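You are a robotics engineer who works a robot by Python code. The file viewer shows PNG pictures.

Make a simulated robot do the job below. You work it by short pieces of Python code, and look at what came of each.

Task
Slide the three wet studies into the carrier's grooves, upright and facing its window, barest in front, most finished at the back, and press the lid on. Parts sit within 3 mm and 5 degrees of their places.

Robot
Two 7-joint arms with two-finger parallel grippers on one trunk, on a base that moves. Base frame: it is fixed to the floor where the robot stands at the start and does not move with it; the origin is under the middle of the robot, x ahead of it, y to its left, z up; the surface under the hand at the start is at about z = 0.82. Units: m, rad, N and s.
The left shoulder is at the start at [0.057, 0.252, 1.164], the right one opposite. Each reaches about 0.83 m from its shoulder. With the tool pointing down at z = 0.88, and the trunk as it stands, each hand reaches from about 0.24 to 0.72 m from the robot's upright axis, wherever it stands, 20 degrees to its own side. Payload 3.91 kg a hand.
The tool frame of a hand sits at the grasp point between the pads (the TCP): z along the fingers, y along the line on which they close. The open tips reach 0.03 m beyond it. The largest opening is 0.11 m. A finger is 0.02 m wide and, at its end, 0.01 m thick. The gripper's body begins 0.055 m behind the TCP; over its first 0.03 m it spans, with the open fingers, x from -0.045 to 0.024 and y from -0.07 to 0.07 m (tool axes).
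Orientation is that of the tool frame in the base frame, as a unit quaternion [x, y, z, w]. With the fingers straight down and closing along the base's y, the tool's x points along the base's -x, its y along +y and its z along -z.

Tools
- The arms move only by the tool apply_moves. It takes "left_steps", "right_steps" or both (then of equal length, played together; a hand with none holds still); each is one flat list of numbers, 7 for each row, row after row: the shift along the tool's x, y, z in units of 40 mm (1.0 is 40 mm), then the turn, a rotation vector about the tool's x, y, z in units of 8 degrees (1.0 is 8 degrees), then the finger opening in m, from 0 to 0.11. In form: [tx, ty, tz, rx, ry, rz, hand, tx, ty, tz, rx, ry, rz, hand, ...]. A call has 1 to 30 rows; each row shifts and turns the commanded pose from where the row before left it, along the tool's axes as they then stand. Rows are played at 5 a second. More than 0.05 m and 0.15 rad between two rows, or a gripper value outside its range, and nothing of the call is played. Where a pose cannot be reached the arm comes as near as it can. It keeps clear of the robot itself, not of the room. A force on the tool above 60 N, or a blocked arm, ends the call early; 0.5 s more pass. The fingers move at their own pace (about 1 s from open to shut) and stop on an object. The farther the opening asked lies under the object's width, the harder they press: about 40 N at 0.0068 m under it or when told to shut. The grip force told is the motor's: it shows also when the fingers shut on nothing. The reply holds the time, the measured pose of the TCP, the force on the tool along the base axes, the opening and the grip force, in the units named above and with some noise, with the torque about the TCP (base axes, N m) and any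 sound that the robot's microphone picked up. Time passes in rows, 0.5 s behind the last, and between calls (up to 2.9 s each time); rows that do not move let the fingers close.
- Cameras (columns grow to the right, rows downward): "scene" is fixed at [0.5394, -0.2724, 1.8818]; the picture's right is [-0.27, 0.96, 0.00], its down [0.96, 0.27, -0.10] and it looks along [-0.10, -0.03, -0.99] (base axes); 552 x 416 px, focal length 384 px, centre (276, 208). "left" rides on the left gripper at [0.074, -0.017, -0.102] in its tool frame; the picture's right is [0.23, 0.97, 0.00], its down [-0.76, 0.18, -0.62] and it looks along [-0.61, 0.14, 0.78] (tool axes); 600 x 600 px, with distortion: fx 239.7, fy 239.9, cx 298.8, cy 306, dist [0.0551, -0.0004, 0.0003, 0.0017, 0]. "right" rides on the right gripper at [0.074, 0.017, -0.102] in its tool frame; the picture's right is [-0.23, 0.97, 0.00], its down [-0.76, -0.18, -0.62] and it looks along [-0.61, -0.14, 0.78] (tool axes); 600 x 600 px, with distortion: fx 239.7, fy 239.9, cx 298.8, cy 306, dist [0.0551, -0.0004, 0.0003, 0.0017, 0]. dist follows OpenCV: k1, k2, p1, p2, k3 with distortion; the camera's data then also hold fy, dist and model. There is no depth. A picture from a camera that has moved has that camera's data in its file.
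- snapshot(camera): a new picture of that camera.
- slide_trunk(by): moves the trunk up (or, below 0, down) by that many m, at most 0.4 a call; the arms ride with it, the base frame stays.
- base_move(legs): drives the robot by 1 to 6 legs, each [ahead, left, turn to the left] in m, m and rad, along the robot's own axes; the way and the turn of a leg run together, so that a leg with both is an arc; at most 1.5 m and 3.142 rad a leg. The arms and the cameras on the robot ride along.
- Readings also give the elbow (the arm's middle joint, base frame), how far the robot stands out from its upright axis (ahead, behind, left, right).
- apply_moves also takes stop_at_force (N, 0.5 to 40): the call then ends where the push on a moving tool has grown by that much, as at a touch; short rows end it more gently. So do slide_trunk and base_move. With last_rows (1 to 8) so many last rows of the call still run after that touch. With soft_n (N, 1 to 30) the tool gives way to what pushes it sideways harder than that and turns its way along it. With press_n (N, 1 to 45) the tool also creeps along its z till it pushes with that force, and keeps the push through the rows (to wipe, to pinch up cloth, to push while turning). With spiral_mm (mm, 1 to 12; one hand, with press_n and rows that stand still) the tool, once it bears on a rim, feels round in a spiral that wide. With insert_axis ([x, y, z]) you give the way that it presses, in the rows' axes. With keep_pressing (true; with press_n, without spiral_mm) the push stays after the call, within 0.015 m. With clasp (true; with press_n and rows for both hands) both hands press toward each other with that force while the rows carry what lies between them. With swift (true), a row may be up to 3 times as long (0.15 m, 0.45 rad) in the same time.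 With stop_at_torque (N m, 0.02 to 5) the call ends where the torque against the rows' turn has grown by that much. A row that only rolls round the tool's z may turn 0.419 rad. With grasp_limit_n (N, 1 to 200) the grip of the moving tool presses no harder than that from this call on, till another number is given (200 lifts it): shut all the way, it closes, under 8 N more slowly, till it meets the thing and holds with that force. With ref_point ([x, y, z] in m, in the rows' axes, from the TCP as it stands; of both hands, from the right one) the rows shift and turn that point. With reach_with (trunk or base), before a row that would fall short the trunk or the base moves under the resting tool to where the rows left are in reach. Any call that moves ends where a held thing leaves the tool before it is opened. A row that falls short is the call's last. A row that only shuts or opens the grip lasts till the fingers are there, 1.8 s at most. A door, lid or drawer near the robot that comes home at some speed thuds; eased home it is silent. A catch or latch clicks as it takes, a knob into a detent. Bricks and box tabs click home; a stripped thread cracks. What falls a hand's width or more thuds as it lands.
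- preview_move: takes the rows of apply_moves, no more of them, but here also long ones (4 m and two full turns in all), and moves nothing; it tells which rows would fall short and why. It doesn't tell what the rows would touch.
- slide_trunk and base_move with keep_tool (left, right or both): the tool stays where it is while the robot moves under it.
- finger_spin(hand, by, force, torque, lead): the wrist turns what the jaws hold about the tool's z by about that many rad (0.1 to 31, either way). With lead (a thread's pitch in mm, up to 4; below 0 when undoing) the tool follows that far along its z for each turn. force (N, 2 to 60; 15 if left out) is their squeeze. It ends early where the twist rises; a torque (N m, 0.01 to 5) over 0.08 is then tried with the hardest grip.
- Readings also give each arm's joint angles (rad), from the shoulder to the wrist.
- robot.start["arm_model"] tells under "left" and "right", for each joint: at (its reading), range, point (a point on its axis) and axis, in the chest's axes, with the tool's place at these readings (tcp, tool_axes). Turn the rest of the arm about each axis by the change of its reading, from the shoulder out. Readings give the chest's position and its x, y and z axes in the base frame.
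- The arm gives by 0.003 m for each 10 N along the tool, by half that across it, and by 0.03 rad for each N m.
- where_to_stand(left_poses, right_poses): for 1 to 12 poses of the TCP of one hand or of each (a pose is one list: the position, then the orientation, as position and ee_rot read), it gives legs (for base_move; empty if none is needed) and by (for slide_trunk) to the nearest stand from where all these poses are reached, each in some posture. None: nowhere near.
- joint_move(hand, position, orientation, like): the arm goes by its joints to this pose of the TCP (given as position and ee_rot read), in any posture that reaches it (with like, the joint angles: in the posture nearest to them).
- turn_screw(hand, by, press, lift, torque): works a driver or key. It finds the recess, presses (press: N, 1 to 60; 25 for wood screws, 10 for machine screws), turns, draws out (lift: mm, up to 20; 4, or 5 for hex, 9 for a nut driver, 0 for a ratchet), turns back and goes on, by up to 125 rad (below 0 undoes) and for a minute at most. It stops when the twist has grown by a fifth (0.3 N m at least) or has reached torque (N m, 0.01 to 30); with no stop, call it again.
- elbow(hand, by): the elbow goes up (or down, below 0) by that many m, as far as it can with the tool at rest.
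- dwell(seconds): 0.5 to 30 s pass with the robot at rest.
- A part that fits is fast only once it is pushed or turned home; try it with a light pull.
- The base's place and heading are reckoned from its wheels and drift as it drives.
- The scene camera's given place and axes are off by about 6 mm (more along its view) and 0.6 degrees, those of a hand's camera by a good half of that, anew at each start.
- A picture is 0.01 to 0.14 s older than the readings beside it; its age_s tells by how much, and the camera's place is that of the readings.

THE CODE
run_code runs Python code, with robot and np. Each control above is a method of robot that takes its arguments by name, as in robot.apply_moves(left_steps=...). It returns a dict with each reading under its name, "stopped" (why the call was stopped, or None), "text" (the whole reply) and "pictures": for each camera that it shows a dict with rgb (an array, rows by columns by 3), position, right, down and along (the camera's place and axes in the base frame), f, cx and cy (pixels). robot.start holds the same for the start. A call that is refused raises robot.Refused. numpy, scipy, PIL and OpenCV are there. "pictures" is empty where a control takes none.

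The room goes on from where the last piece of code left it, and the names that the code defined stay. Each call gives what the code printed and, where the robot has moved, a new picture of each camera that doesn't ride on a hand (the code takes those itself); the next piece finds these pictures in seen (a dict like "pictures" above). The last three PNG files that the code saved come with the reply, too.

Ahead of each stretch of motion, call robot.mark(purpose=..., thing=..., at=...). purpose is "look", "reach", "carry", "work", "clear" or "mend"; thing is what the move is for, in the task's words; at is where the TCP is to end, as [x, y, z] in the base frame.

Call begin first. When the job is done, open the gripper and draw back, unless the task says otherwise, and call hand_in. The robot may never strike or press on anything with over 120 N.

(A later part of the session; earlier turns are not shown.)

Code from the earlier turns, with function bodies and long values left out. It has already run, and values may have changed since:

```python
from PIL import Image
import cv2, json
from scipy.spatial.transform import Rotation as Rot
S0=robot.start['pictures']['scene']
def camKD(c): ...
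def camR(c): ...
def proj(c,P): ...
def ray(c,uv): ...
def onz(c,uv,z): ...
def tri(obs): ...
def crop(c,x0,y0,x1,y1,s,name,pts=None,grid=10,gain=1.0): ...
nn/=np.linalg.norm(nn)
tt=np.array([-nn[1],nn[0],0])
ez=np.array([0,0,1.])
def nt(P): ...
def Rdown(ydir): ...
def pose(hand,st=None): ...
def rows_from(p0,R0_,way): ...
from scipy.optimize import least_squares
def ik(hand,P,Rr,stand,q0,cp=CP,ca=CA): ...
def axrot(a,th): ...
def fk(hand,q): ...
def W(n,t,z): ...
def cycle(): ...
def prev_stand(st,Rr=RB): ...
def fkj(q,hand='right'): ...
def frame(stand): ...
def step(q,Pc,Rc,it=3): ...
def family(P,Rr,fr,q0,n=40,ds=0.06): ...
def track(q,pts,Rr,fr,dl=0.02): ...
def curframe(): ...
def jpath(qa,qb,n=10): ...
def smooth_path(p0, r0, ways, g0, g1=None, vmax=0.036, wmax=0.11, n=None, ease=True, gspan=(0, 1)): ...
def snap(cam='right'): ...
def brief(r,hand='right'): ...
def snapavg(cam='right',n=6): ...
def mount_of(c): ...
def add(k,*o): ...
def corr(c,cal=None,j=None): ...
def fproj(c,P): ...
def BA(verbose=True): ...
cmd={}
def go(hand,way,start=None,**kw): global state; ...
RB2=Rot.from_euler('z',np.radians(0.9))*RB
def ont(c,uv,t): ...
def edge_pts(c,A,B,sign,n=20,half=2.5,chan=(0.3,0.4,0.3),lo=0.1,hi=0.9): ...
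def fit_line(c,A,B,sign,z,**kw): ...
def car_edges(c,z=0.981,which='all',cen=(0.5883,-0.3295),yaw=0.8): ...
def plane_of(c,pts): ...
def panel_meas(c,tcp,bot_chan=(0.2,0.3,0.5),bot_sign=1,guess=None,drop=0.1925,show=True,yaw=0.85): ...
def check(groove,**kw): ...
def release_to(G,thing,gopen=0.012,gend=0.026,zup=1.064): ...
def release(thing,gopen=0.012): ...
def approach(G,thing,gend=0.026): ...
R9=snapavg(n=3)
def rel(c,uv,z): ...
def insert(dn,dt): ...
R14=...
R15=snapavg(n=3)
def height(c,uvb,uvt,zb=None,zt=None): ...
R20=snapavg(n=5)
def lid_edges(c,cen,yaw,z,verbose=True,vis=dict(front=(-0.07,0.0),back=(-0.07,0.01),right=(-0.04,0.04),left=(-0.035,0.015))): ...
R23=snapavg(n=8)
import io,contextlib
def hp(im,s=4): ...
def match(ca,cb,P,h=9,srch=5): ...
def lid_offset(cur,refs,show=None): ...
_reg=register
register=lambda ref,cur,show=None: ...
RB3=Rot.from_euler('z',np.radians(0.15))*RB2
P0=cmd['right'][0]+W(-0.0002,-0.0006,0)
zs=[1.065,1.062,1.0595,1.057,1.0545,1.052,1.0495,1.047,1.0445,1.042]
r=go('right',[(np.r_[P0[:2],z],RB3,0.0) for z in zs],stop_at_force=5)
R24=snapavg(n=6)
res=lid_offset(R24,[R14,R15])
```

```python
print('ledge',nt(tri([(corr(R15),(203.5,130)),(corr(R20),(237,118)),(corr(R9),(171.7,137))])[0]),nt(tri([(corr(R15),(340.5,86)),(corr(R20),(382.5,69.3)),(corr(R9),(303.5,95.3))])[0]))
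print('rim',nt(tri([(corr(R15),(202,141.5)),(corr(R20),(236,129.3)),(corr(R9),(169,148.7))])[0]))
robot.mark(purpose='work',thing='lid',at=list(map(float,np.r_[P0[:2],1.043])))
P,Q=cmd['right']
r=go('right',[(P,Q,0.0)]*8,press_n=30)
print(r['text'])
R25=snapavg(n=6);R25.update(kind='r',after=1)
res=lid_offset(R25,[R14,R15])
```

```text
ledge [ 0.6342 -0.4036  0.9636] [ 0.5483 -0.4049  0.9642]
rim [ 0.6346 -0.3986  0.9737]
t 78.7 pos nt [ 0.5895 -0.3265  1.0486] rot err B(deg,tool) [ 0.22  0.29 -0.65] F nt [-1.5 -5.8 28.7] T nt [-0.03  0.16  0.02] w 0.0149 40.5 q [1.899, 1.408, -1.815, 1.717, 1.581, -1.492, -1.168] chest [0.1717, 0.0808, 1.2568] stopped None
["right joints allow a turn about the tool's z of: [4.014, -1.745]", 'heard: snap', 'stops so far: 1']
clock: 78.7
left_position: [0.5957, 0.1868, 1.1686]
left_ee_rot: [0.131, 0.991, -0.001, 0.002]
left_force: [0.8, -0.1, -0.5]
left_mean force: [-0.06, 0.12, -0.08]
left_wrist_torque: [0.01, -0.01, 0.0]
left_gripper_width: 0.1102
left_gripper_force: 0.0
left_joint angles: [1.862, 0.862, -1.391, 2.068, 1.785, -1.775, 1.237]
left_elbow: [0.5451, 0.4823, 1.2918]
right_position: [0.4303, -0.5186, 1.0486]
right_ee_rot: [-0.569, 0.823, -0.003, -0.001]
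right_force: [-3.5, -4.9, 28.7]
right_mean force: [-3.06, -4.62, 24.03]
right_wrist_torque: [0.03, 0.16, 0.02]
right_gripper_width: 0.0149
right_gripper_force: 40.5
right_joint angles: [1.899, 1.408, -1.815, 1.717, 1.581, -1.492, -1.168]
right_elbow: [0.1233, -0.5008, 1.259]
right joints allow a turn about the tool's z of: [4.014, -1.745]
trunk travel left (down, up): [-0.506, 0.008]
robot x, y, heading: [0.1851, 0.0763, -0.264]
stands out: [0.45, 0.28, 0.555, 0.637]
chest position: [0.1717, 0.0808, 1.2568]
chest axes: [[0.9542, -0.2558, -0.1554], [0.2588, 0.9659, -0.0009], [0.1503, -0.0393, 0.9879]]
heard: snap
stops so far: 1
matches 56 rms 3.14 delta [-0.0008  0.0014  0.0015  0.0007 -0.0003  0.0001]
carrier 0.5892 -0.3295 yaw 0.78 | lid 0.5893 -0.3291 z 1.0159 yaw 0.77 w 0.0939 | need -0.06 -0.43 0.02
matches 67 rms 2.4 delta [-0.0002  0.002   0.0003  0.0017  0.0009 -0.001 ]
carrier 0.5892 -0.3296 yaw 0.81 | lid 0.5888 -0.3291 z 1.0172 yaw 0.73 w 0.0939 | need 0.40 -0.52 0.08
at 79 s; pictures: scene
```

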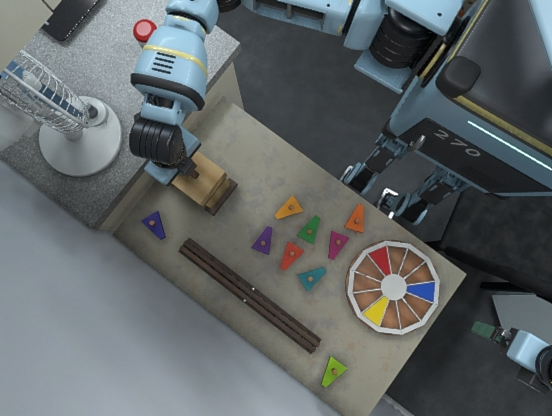

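```python
P=np.r_[P0[:2],1.0486];Q=RB3;T=W(0.46,-0.31,1.13)
robot.mark(purpose='clear',thing='lid',at=list(map(float,T)))
way=[(P,Q,0.035)]+smooth_path(P,Q,dict(p=[P+ez*0.07,T],rad=0.035),0.035,0.07,vmax=0.03,gspan=(0.2,1))
pv=robot.preview_move(right_steps=rows_from(P,Q,way))['text'];print(pv);assert pv.startswith('every')
r=go('right',way,start=(P,Q))
R26=snapavg(n=6);R26.update(kind='r',after=1)
Image.fromarray(R26['rgb'].astype(np.uint8)).resize((1200,1200),Image.LANCZOS).save('a.png')
crop(R26,40,110,300,330,5,'b.png',gain=1.5,grid=20)
S3=snapavg('scene',n=4)
Image.fromarray(np.hstack([S0['rgb'],S3['rgb'].astype(np.uint8)])).resize((2208,832),Image.LANCZOS).save('c.png')
```

```text
every row is in reach
t 81.7 pos nt [ 0.4597 -0.3088  1.1157] rot err B(deg,tool) [ 0.22 -0.12 -0.97] F nt [0.1 0.5 0.3] T nt [-0.03 -0.01  0.02] w 0.0696 0.0 q [2.005, 1.758, -1.613, 2.203, 1.66, -1.77, -1.023] chest [0.176, 0.0785, 1.254] stopped None
["right joints allow a turn about the tool's z of: [4.014, -1.92]", 'stops so far: 1']
at 82 s; pictures: scene, a.png, b.png
```

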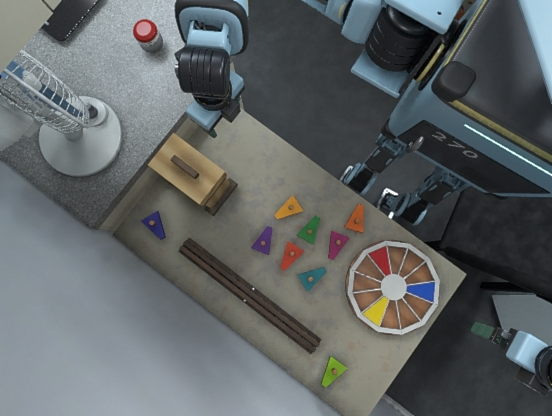

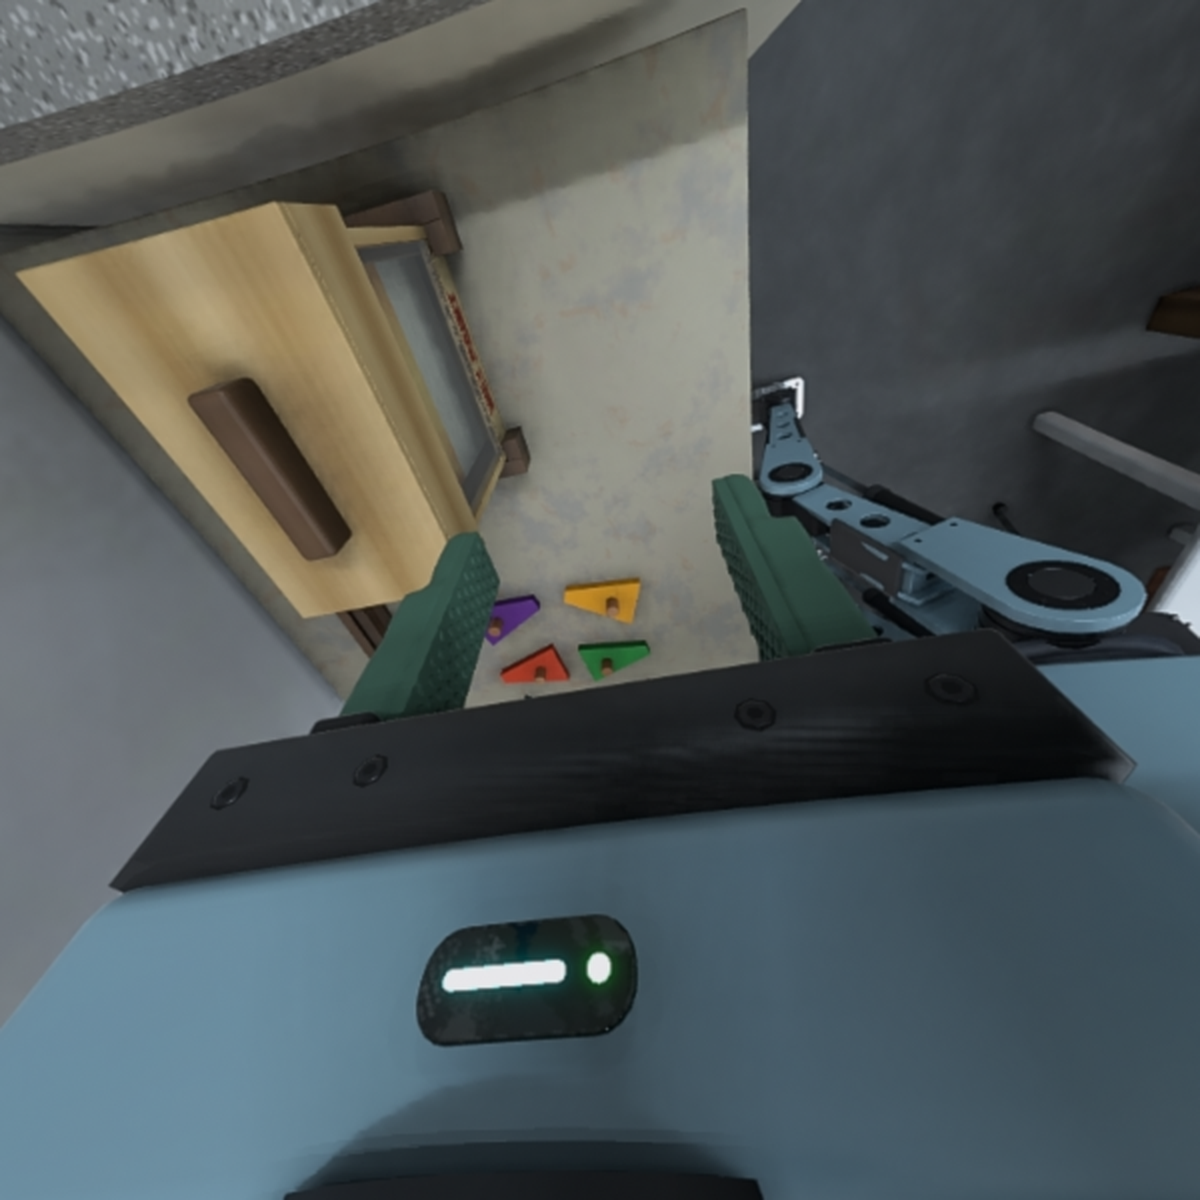

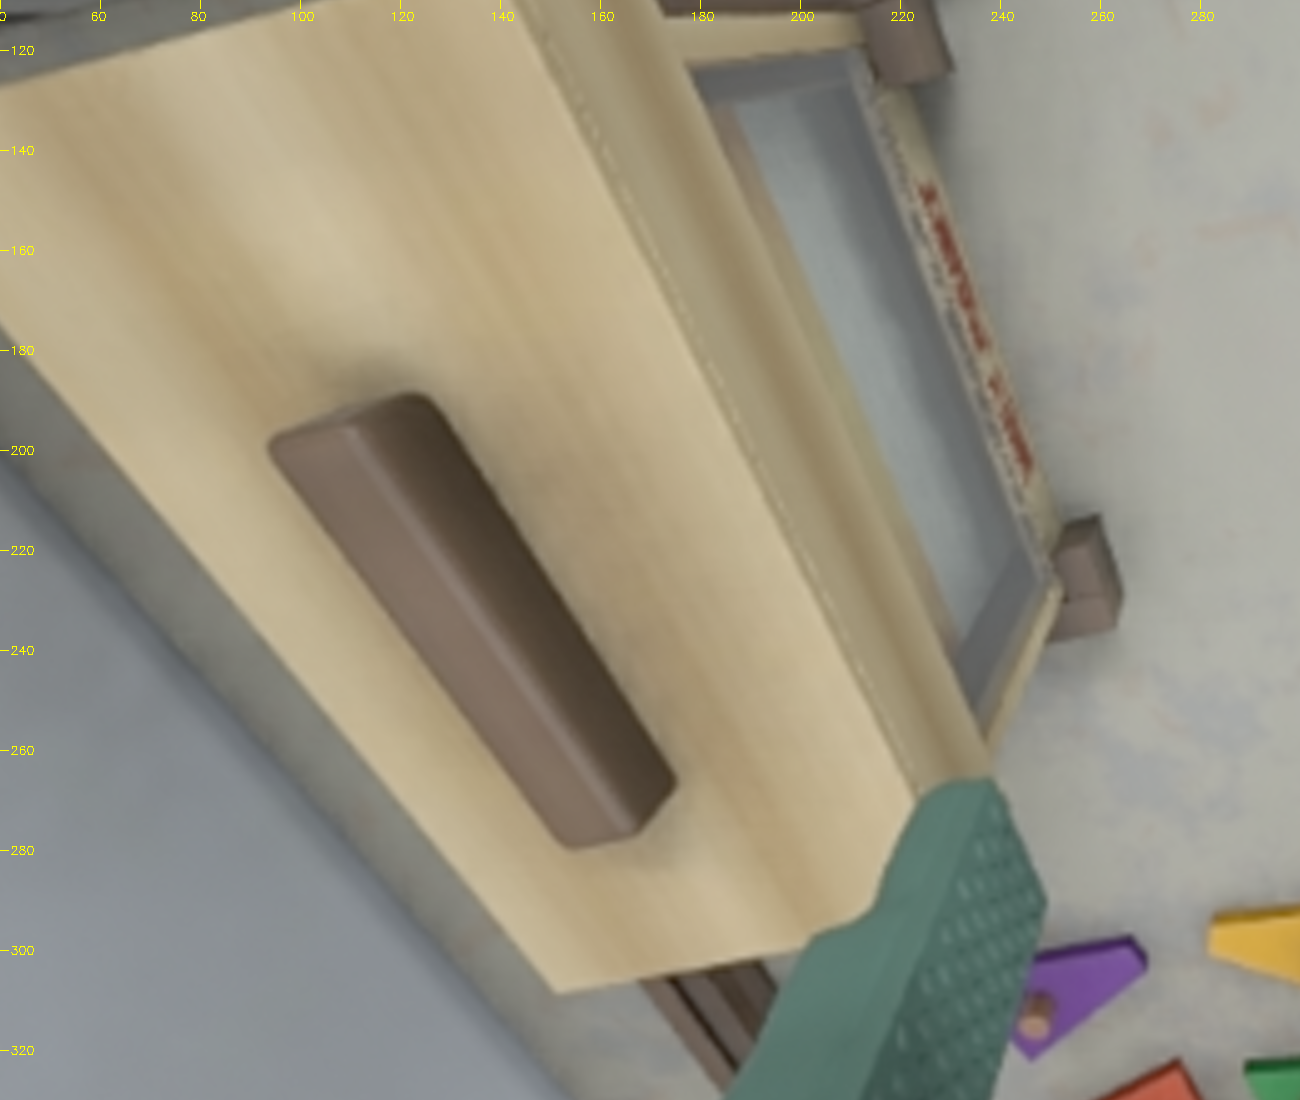

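```python
c=corr(R26)
for z in (1.014,1.016,1.018):
    eo,pts,C0,u,v=lid_edges(c,(0.5892,-0.3295),0.8,z,verbose=False,vis=dict(front=(-0.07,0.02),back=(-0.06,0.06),right=(-0.04,0.04),left=(0.0,0.04)))
    print(z,{k:(round(x[0],4),round(x[1],2)) for k,x in eo.items()})
u=np.cos(0.014)*nn+np.sin(0.014)*tt;v=np.cross(ez,u)
cor=[W(0.5892,-0.3295,z)+u*a*0.0472+v*b*0.0754 for z in (1.016,0.970) for a in (-1,1) for b in (-1,1)]
crop(c,0,80,300,330,4,'a.png',pts=fproj(c,np.array(cor)),grid=20,gain=1.2)
d=np.abs(S3['rgb']-S0['rgb'].astype(np.float32)).mean(2)
Image.fromarray(np.clip(d*4,0,255).astype(np.uint8)).resize((1104,832)).save('b.png')
```

```text
1.014 {'front': (np.float64(-0.0467), np.float64(0.67)), 'back': (np.float64(0.0489), np.float64(0.61)), 'right': (np.float64(-0.0764), np.float64(0.83)), 'left': (np.float64(0.0759), np.float64(0.88))}
1.016 {'front': (np.float64(-0.0478), np.float64(0.71)), 'back': (np.float64(0.047), np.float64(0.62)), 'right': (np.float64(-0.0762), np.float64(0.79)), 'left': (np.float64(0.0747), np.float64(0.8))}
1.018 {'front': (np.float64(-0.0487), np.float64(0.69)), 'back': (np.float64(0.045), np.float64(0.6)), 'right': (np.float64(-0.0759), np.float64(0.8)), 'left': (np.float64(0.0734), np.float64(0.84))}
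at 82 s; pictures: a.png, b.png
```

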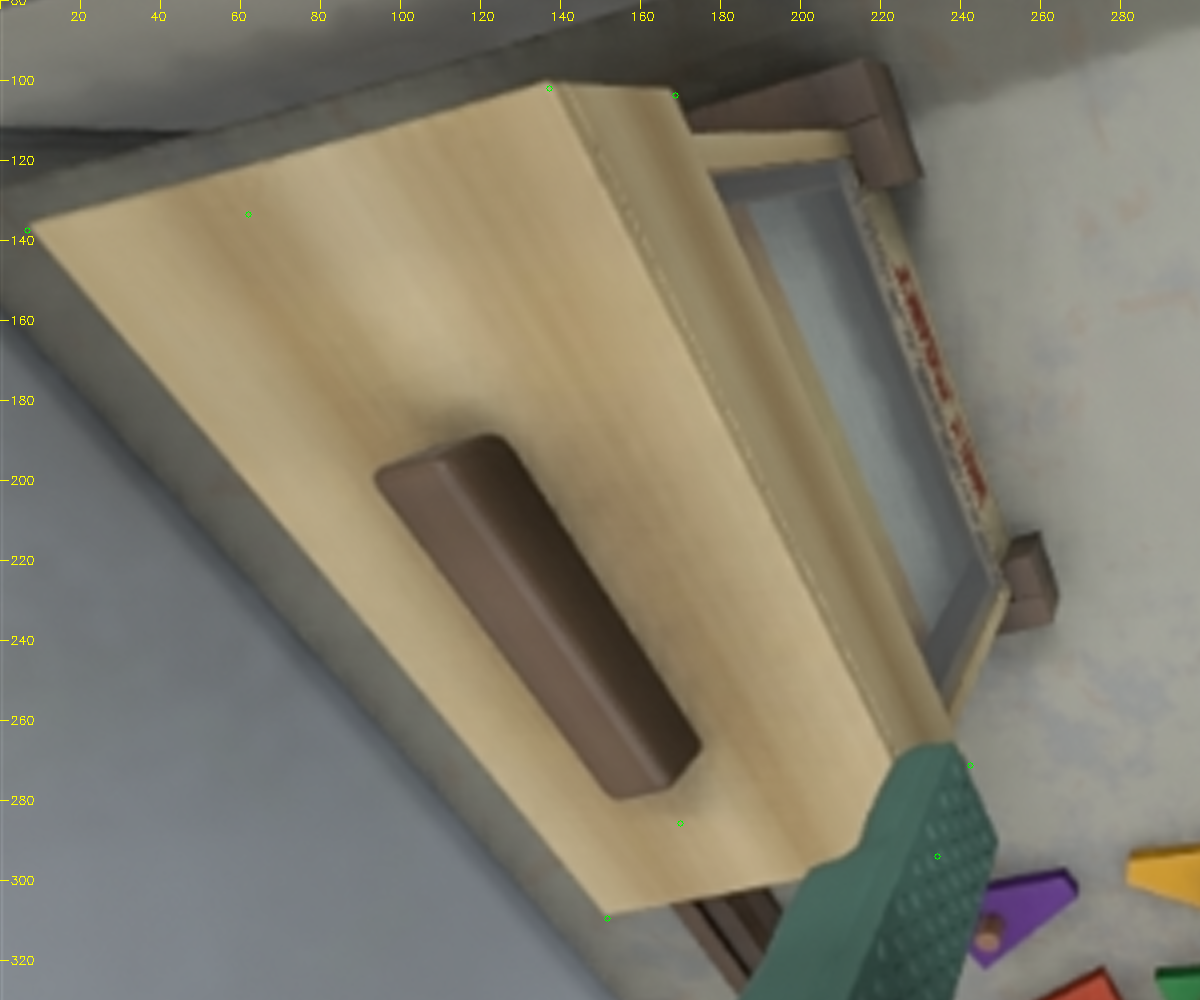

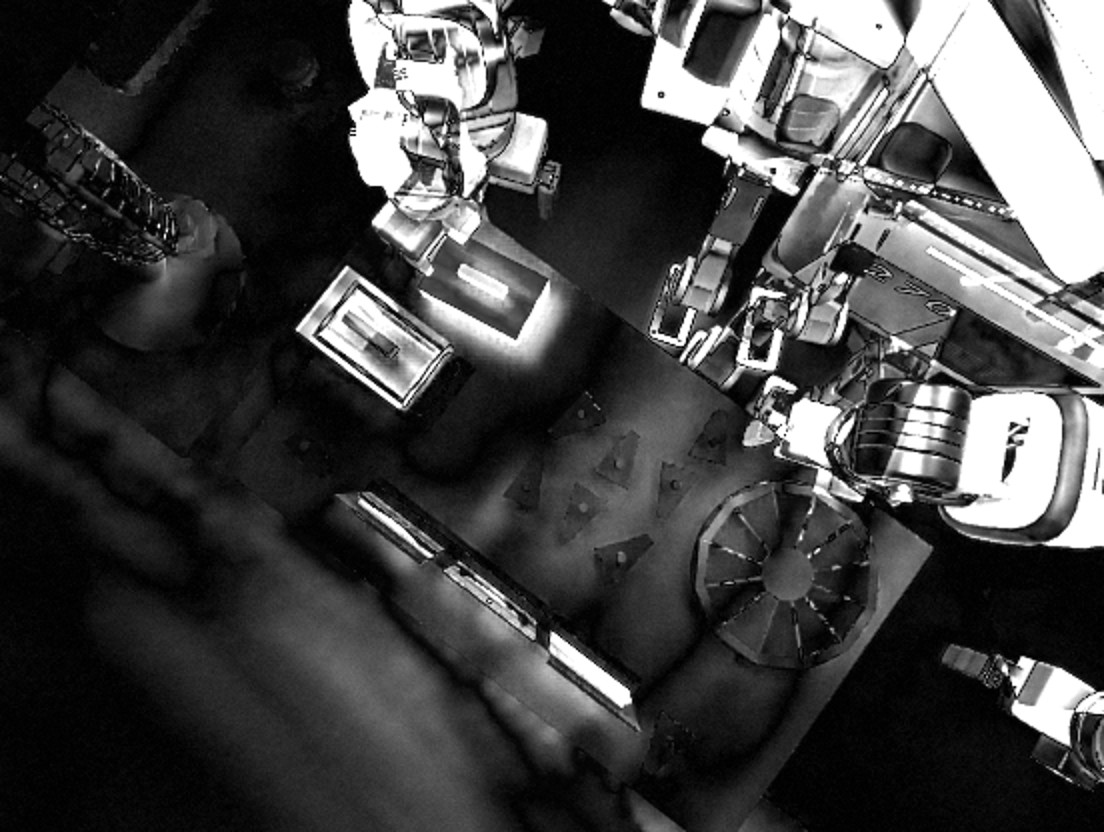

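Request:
hand_in()

```text
Handed in.
```

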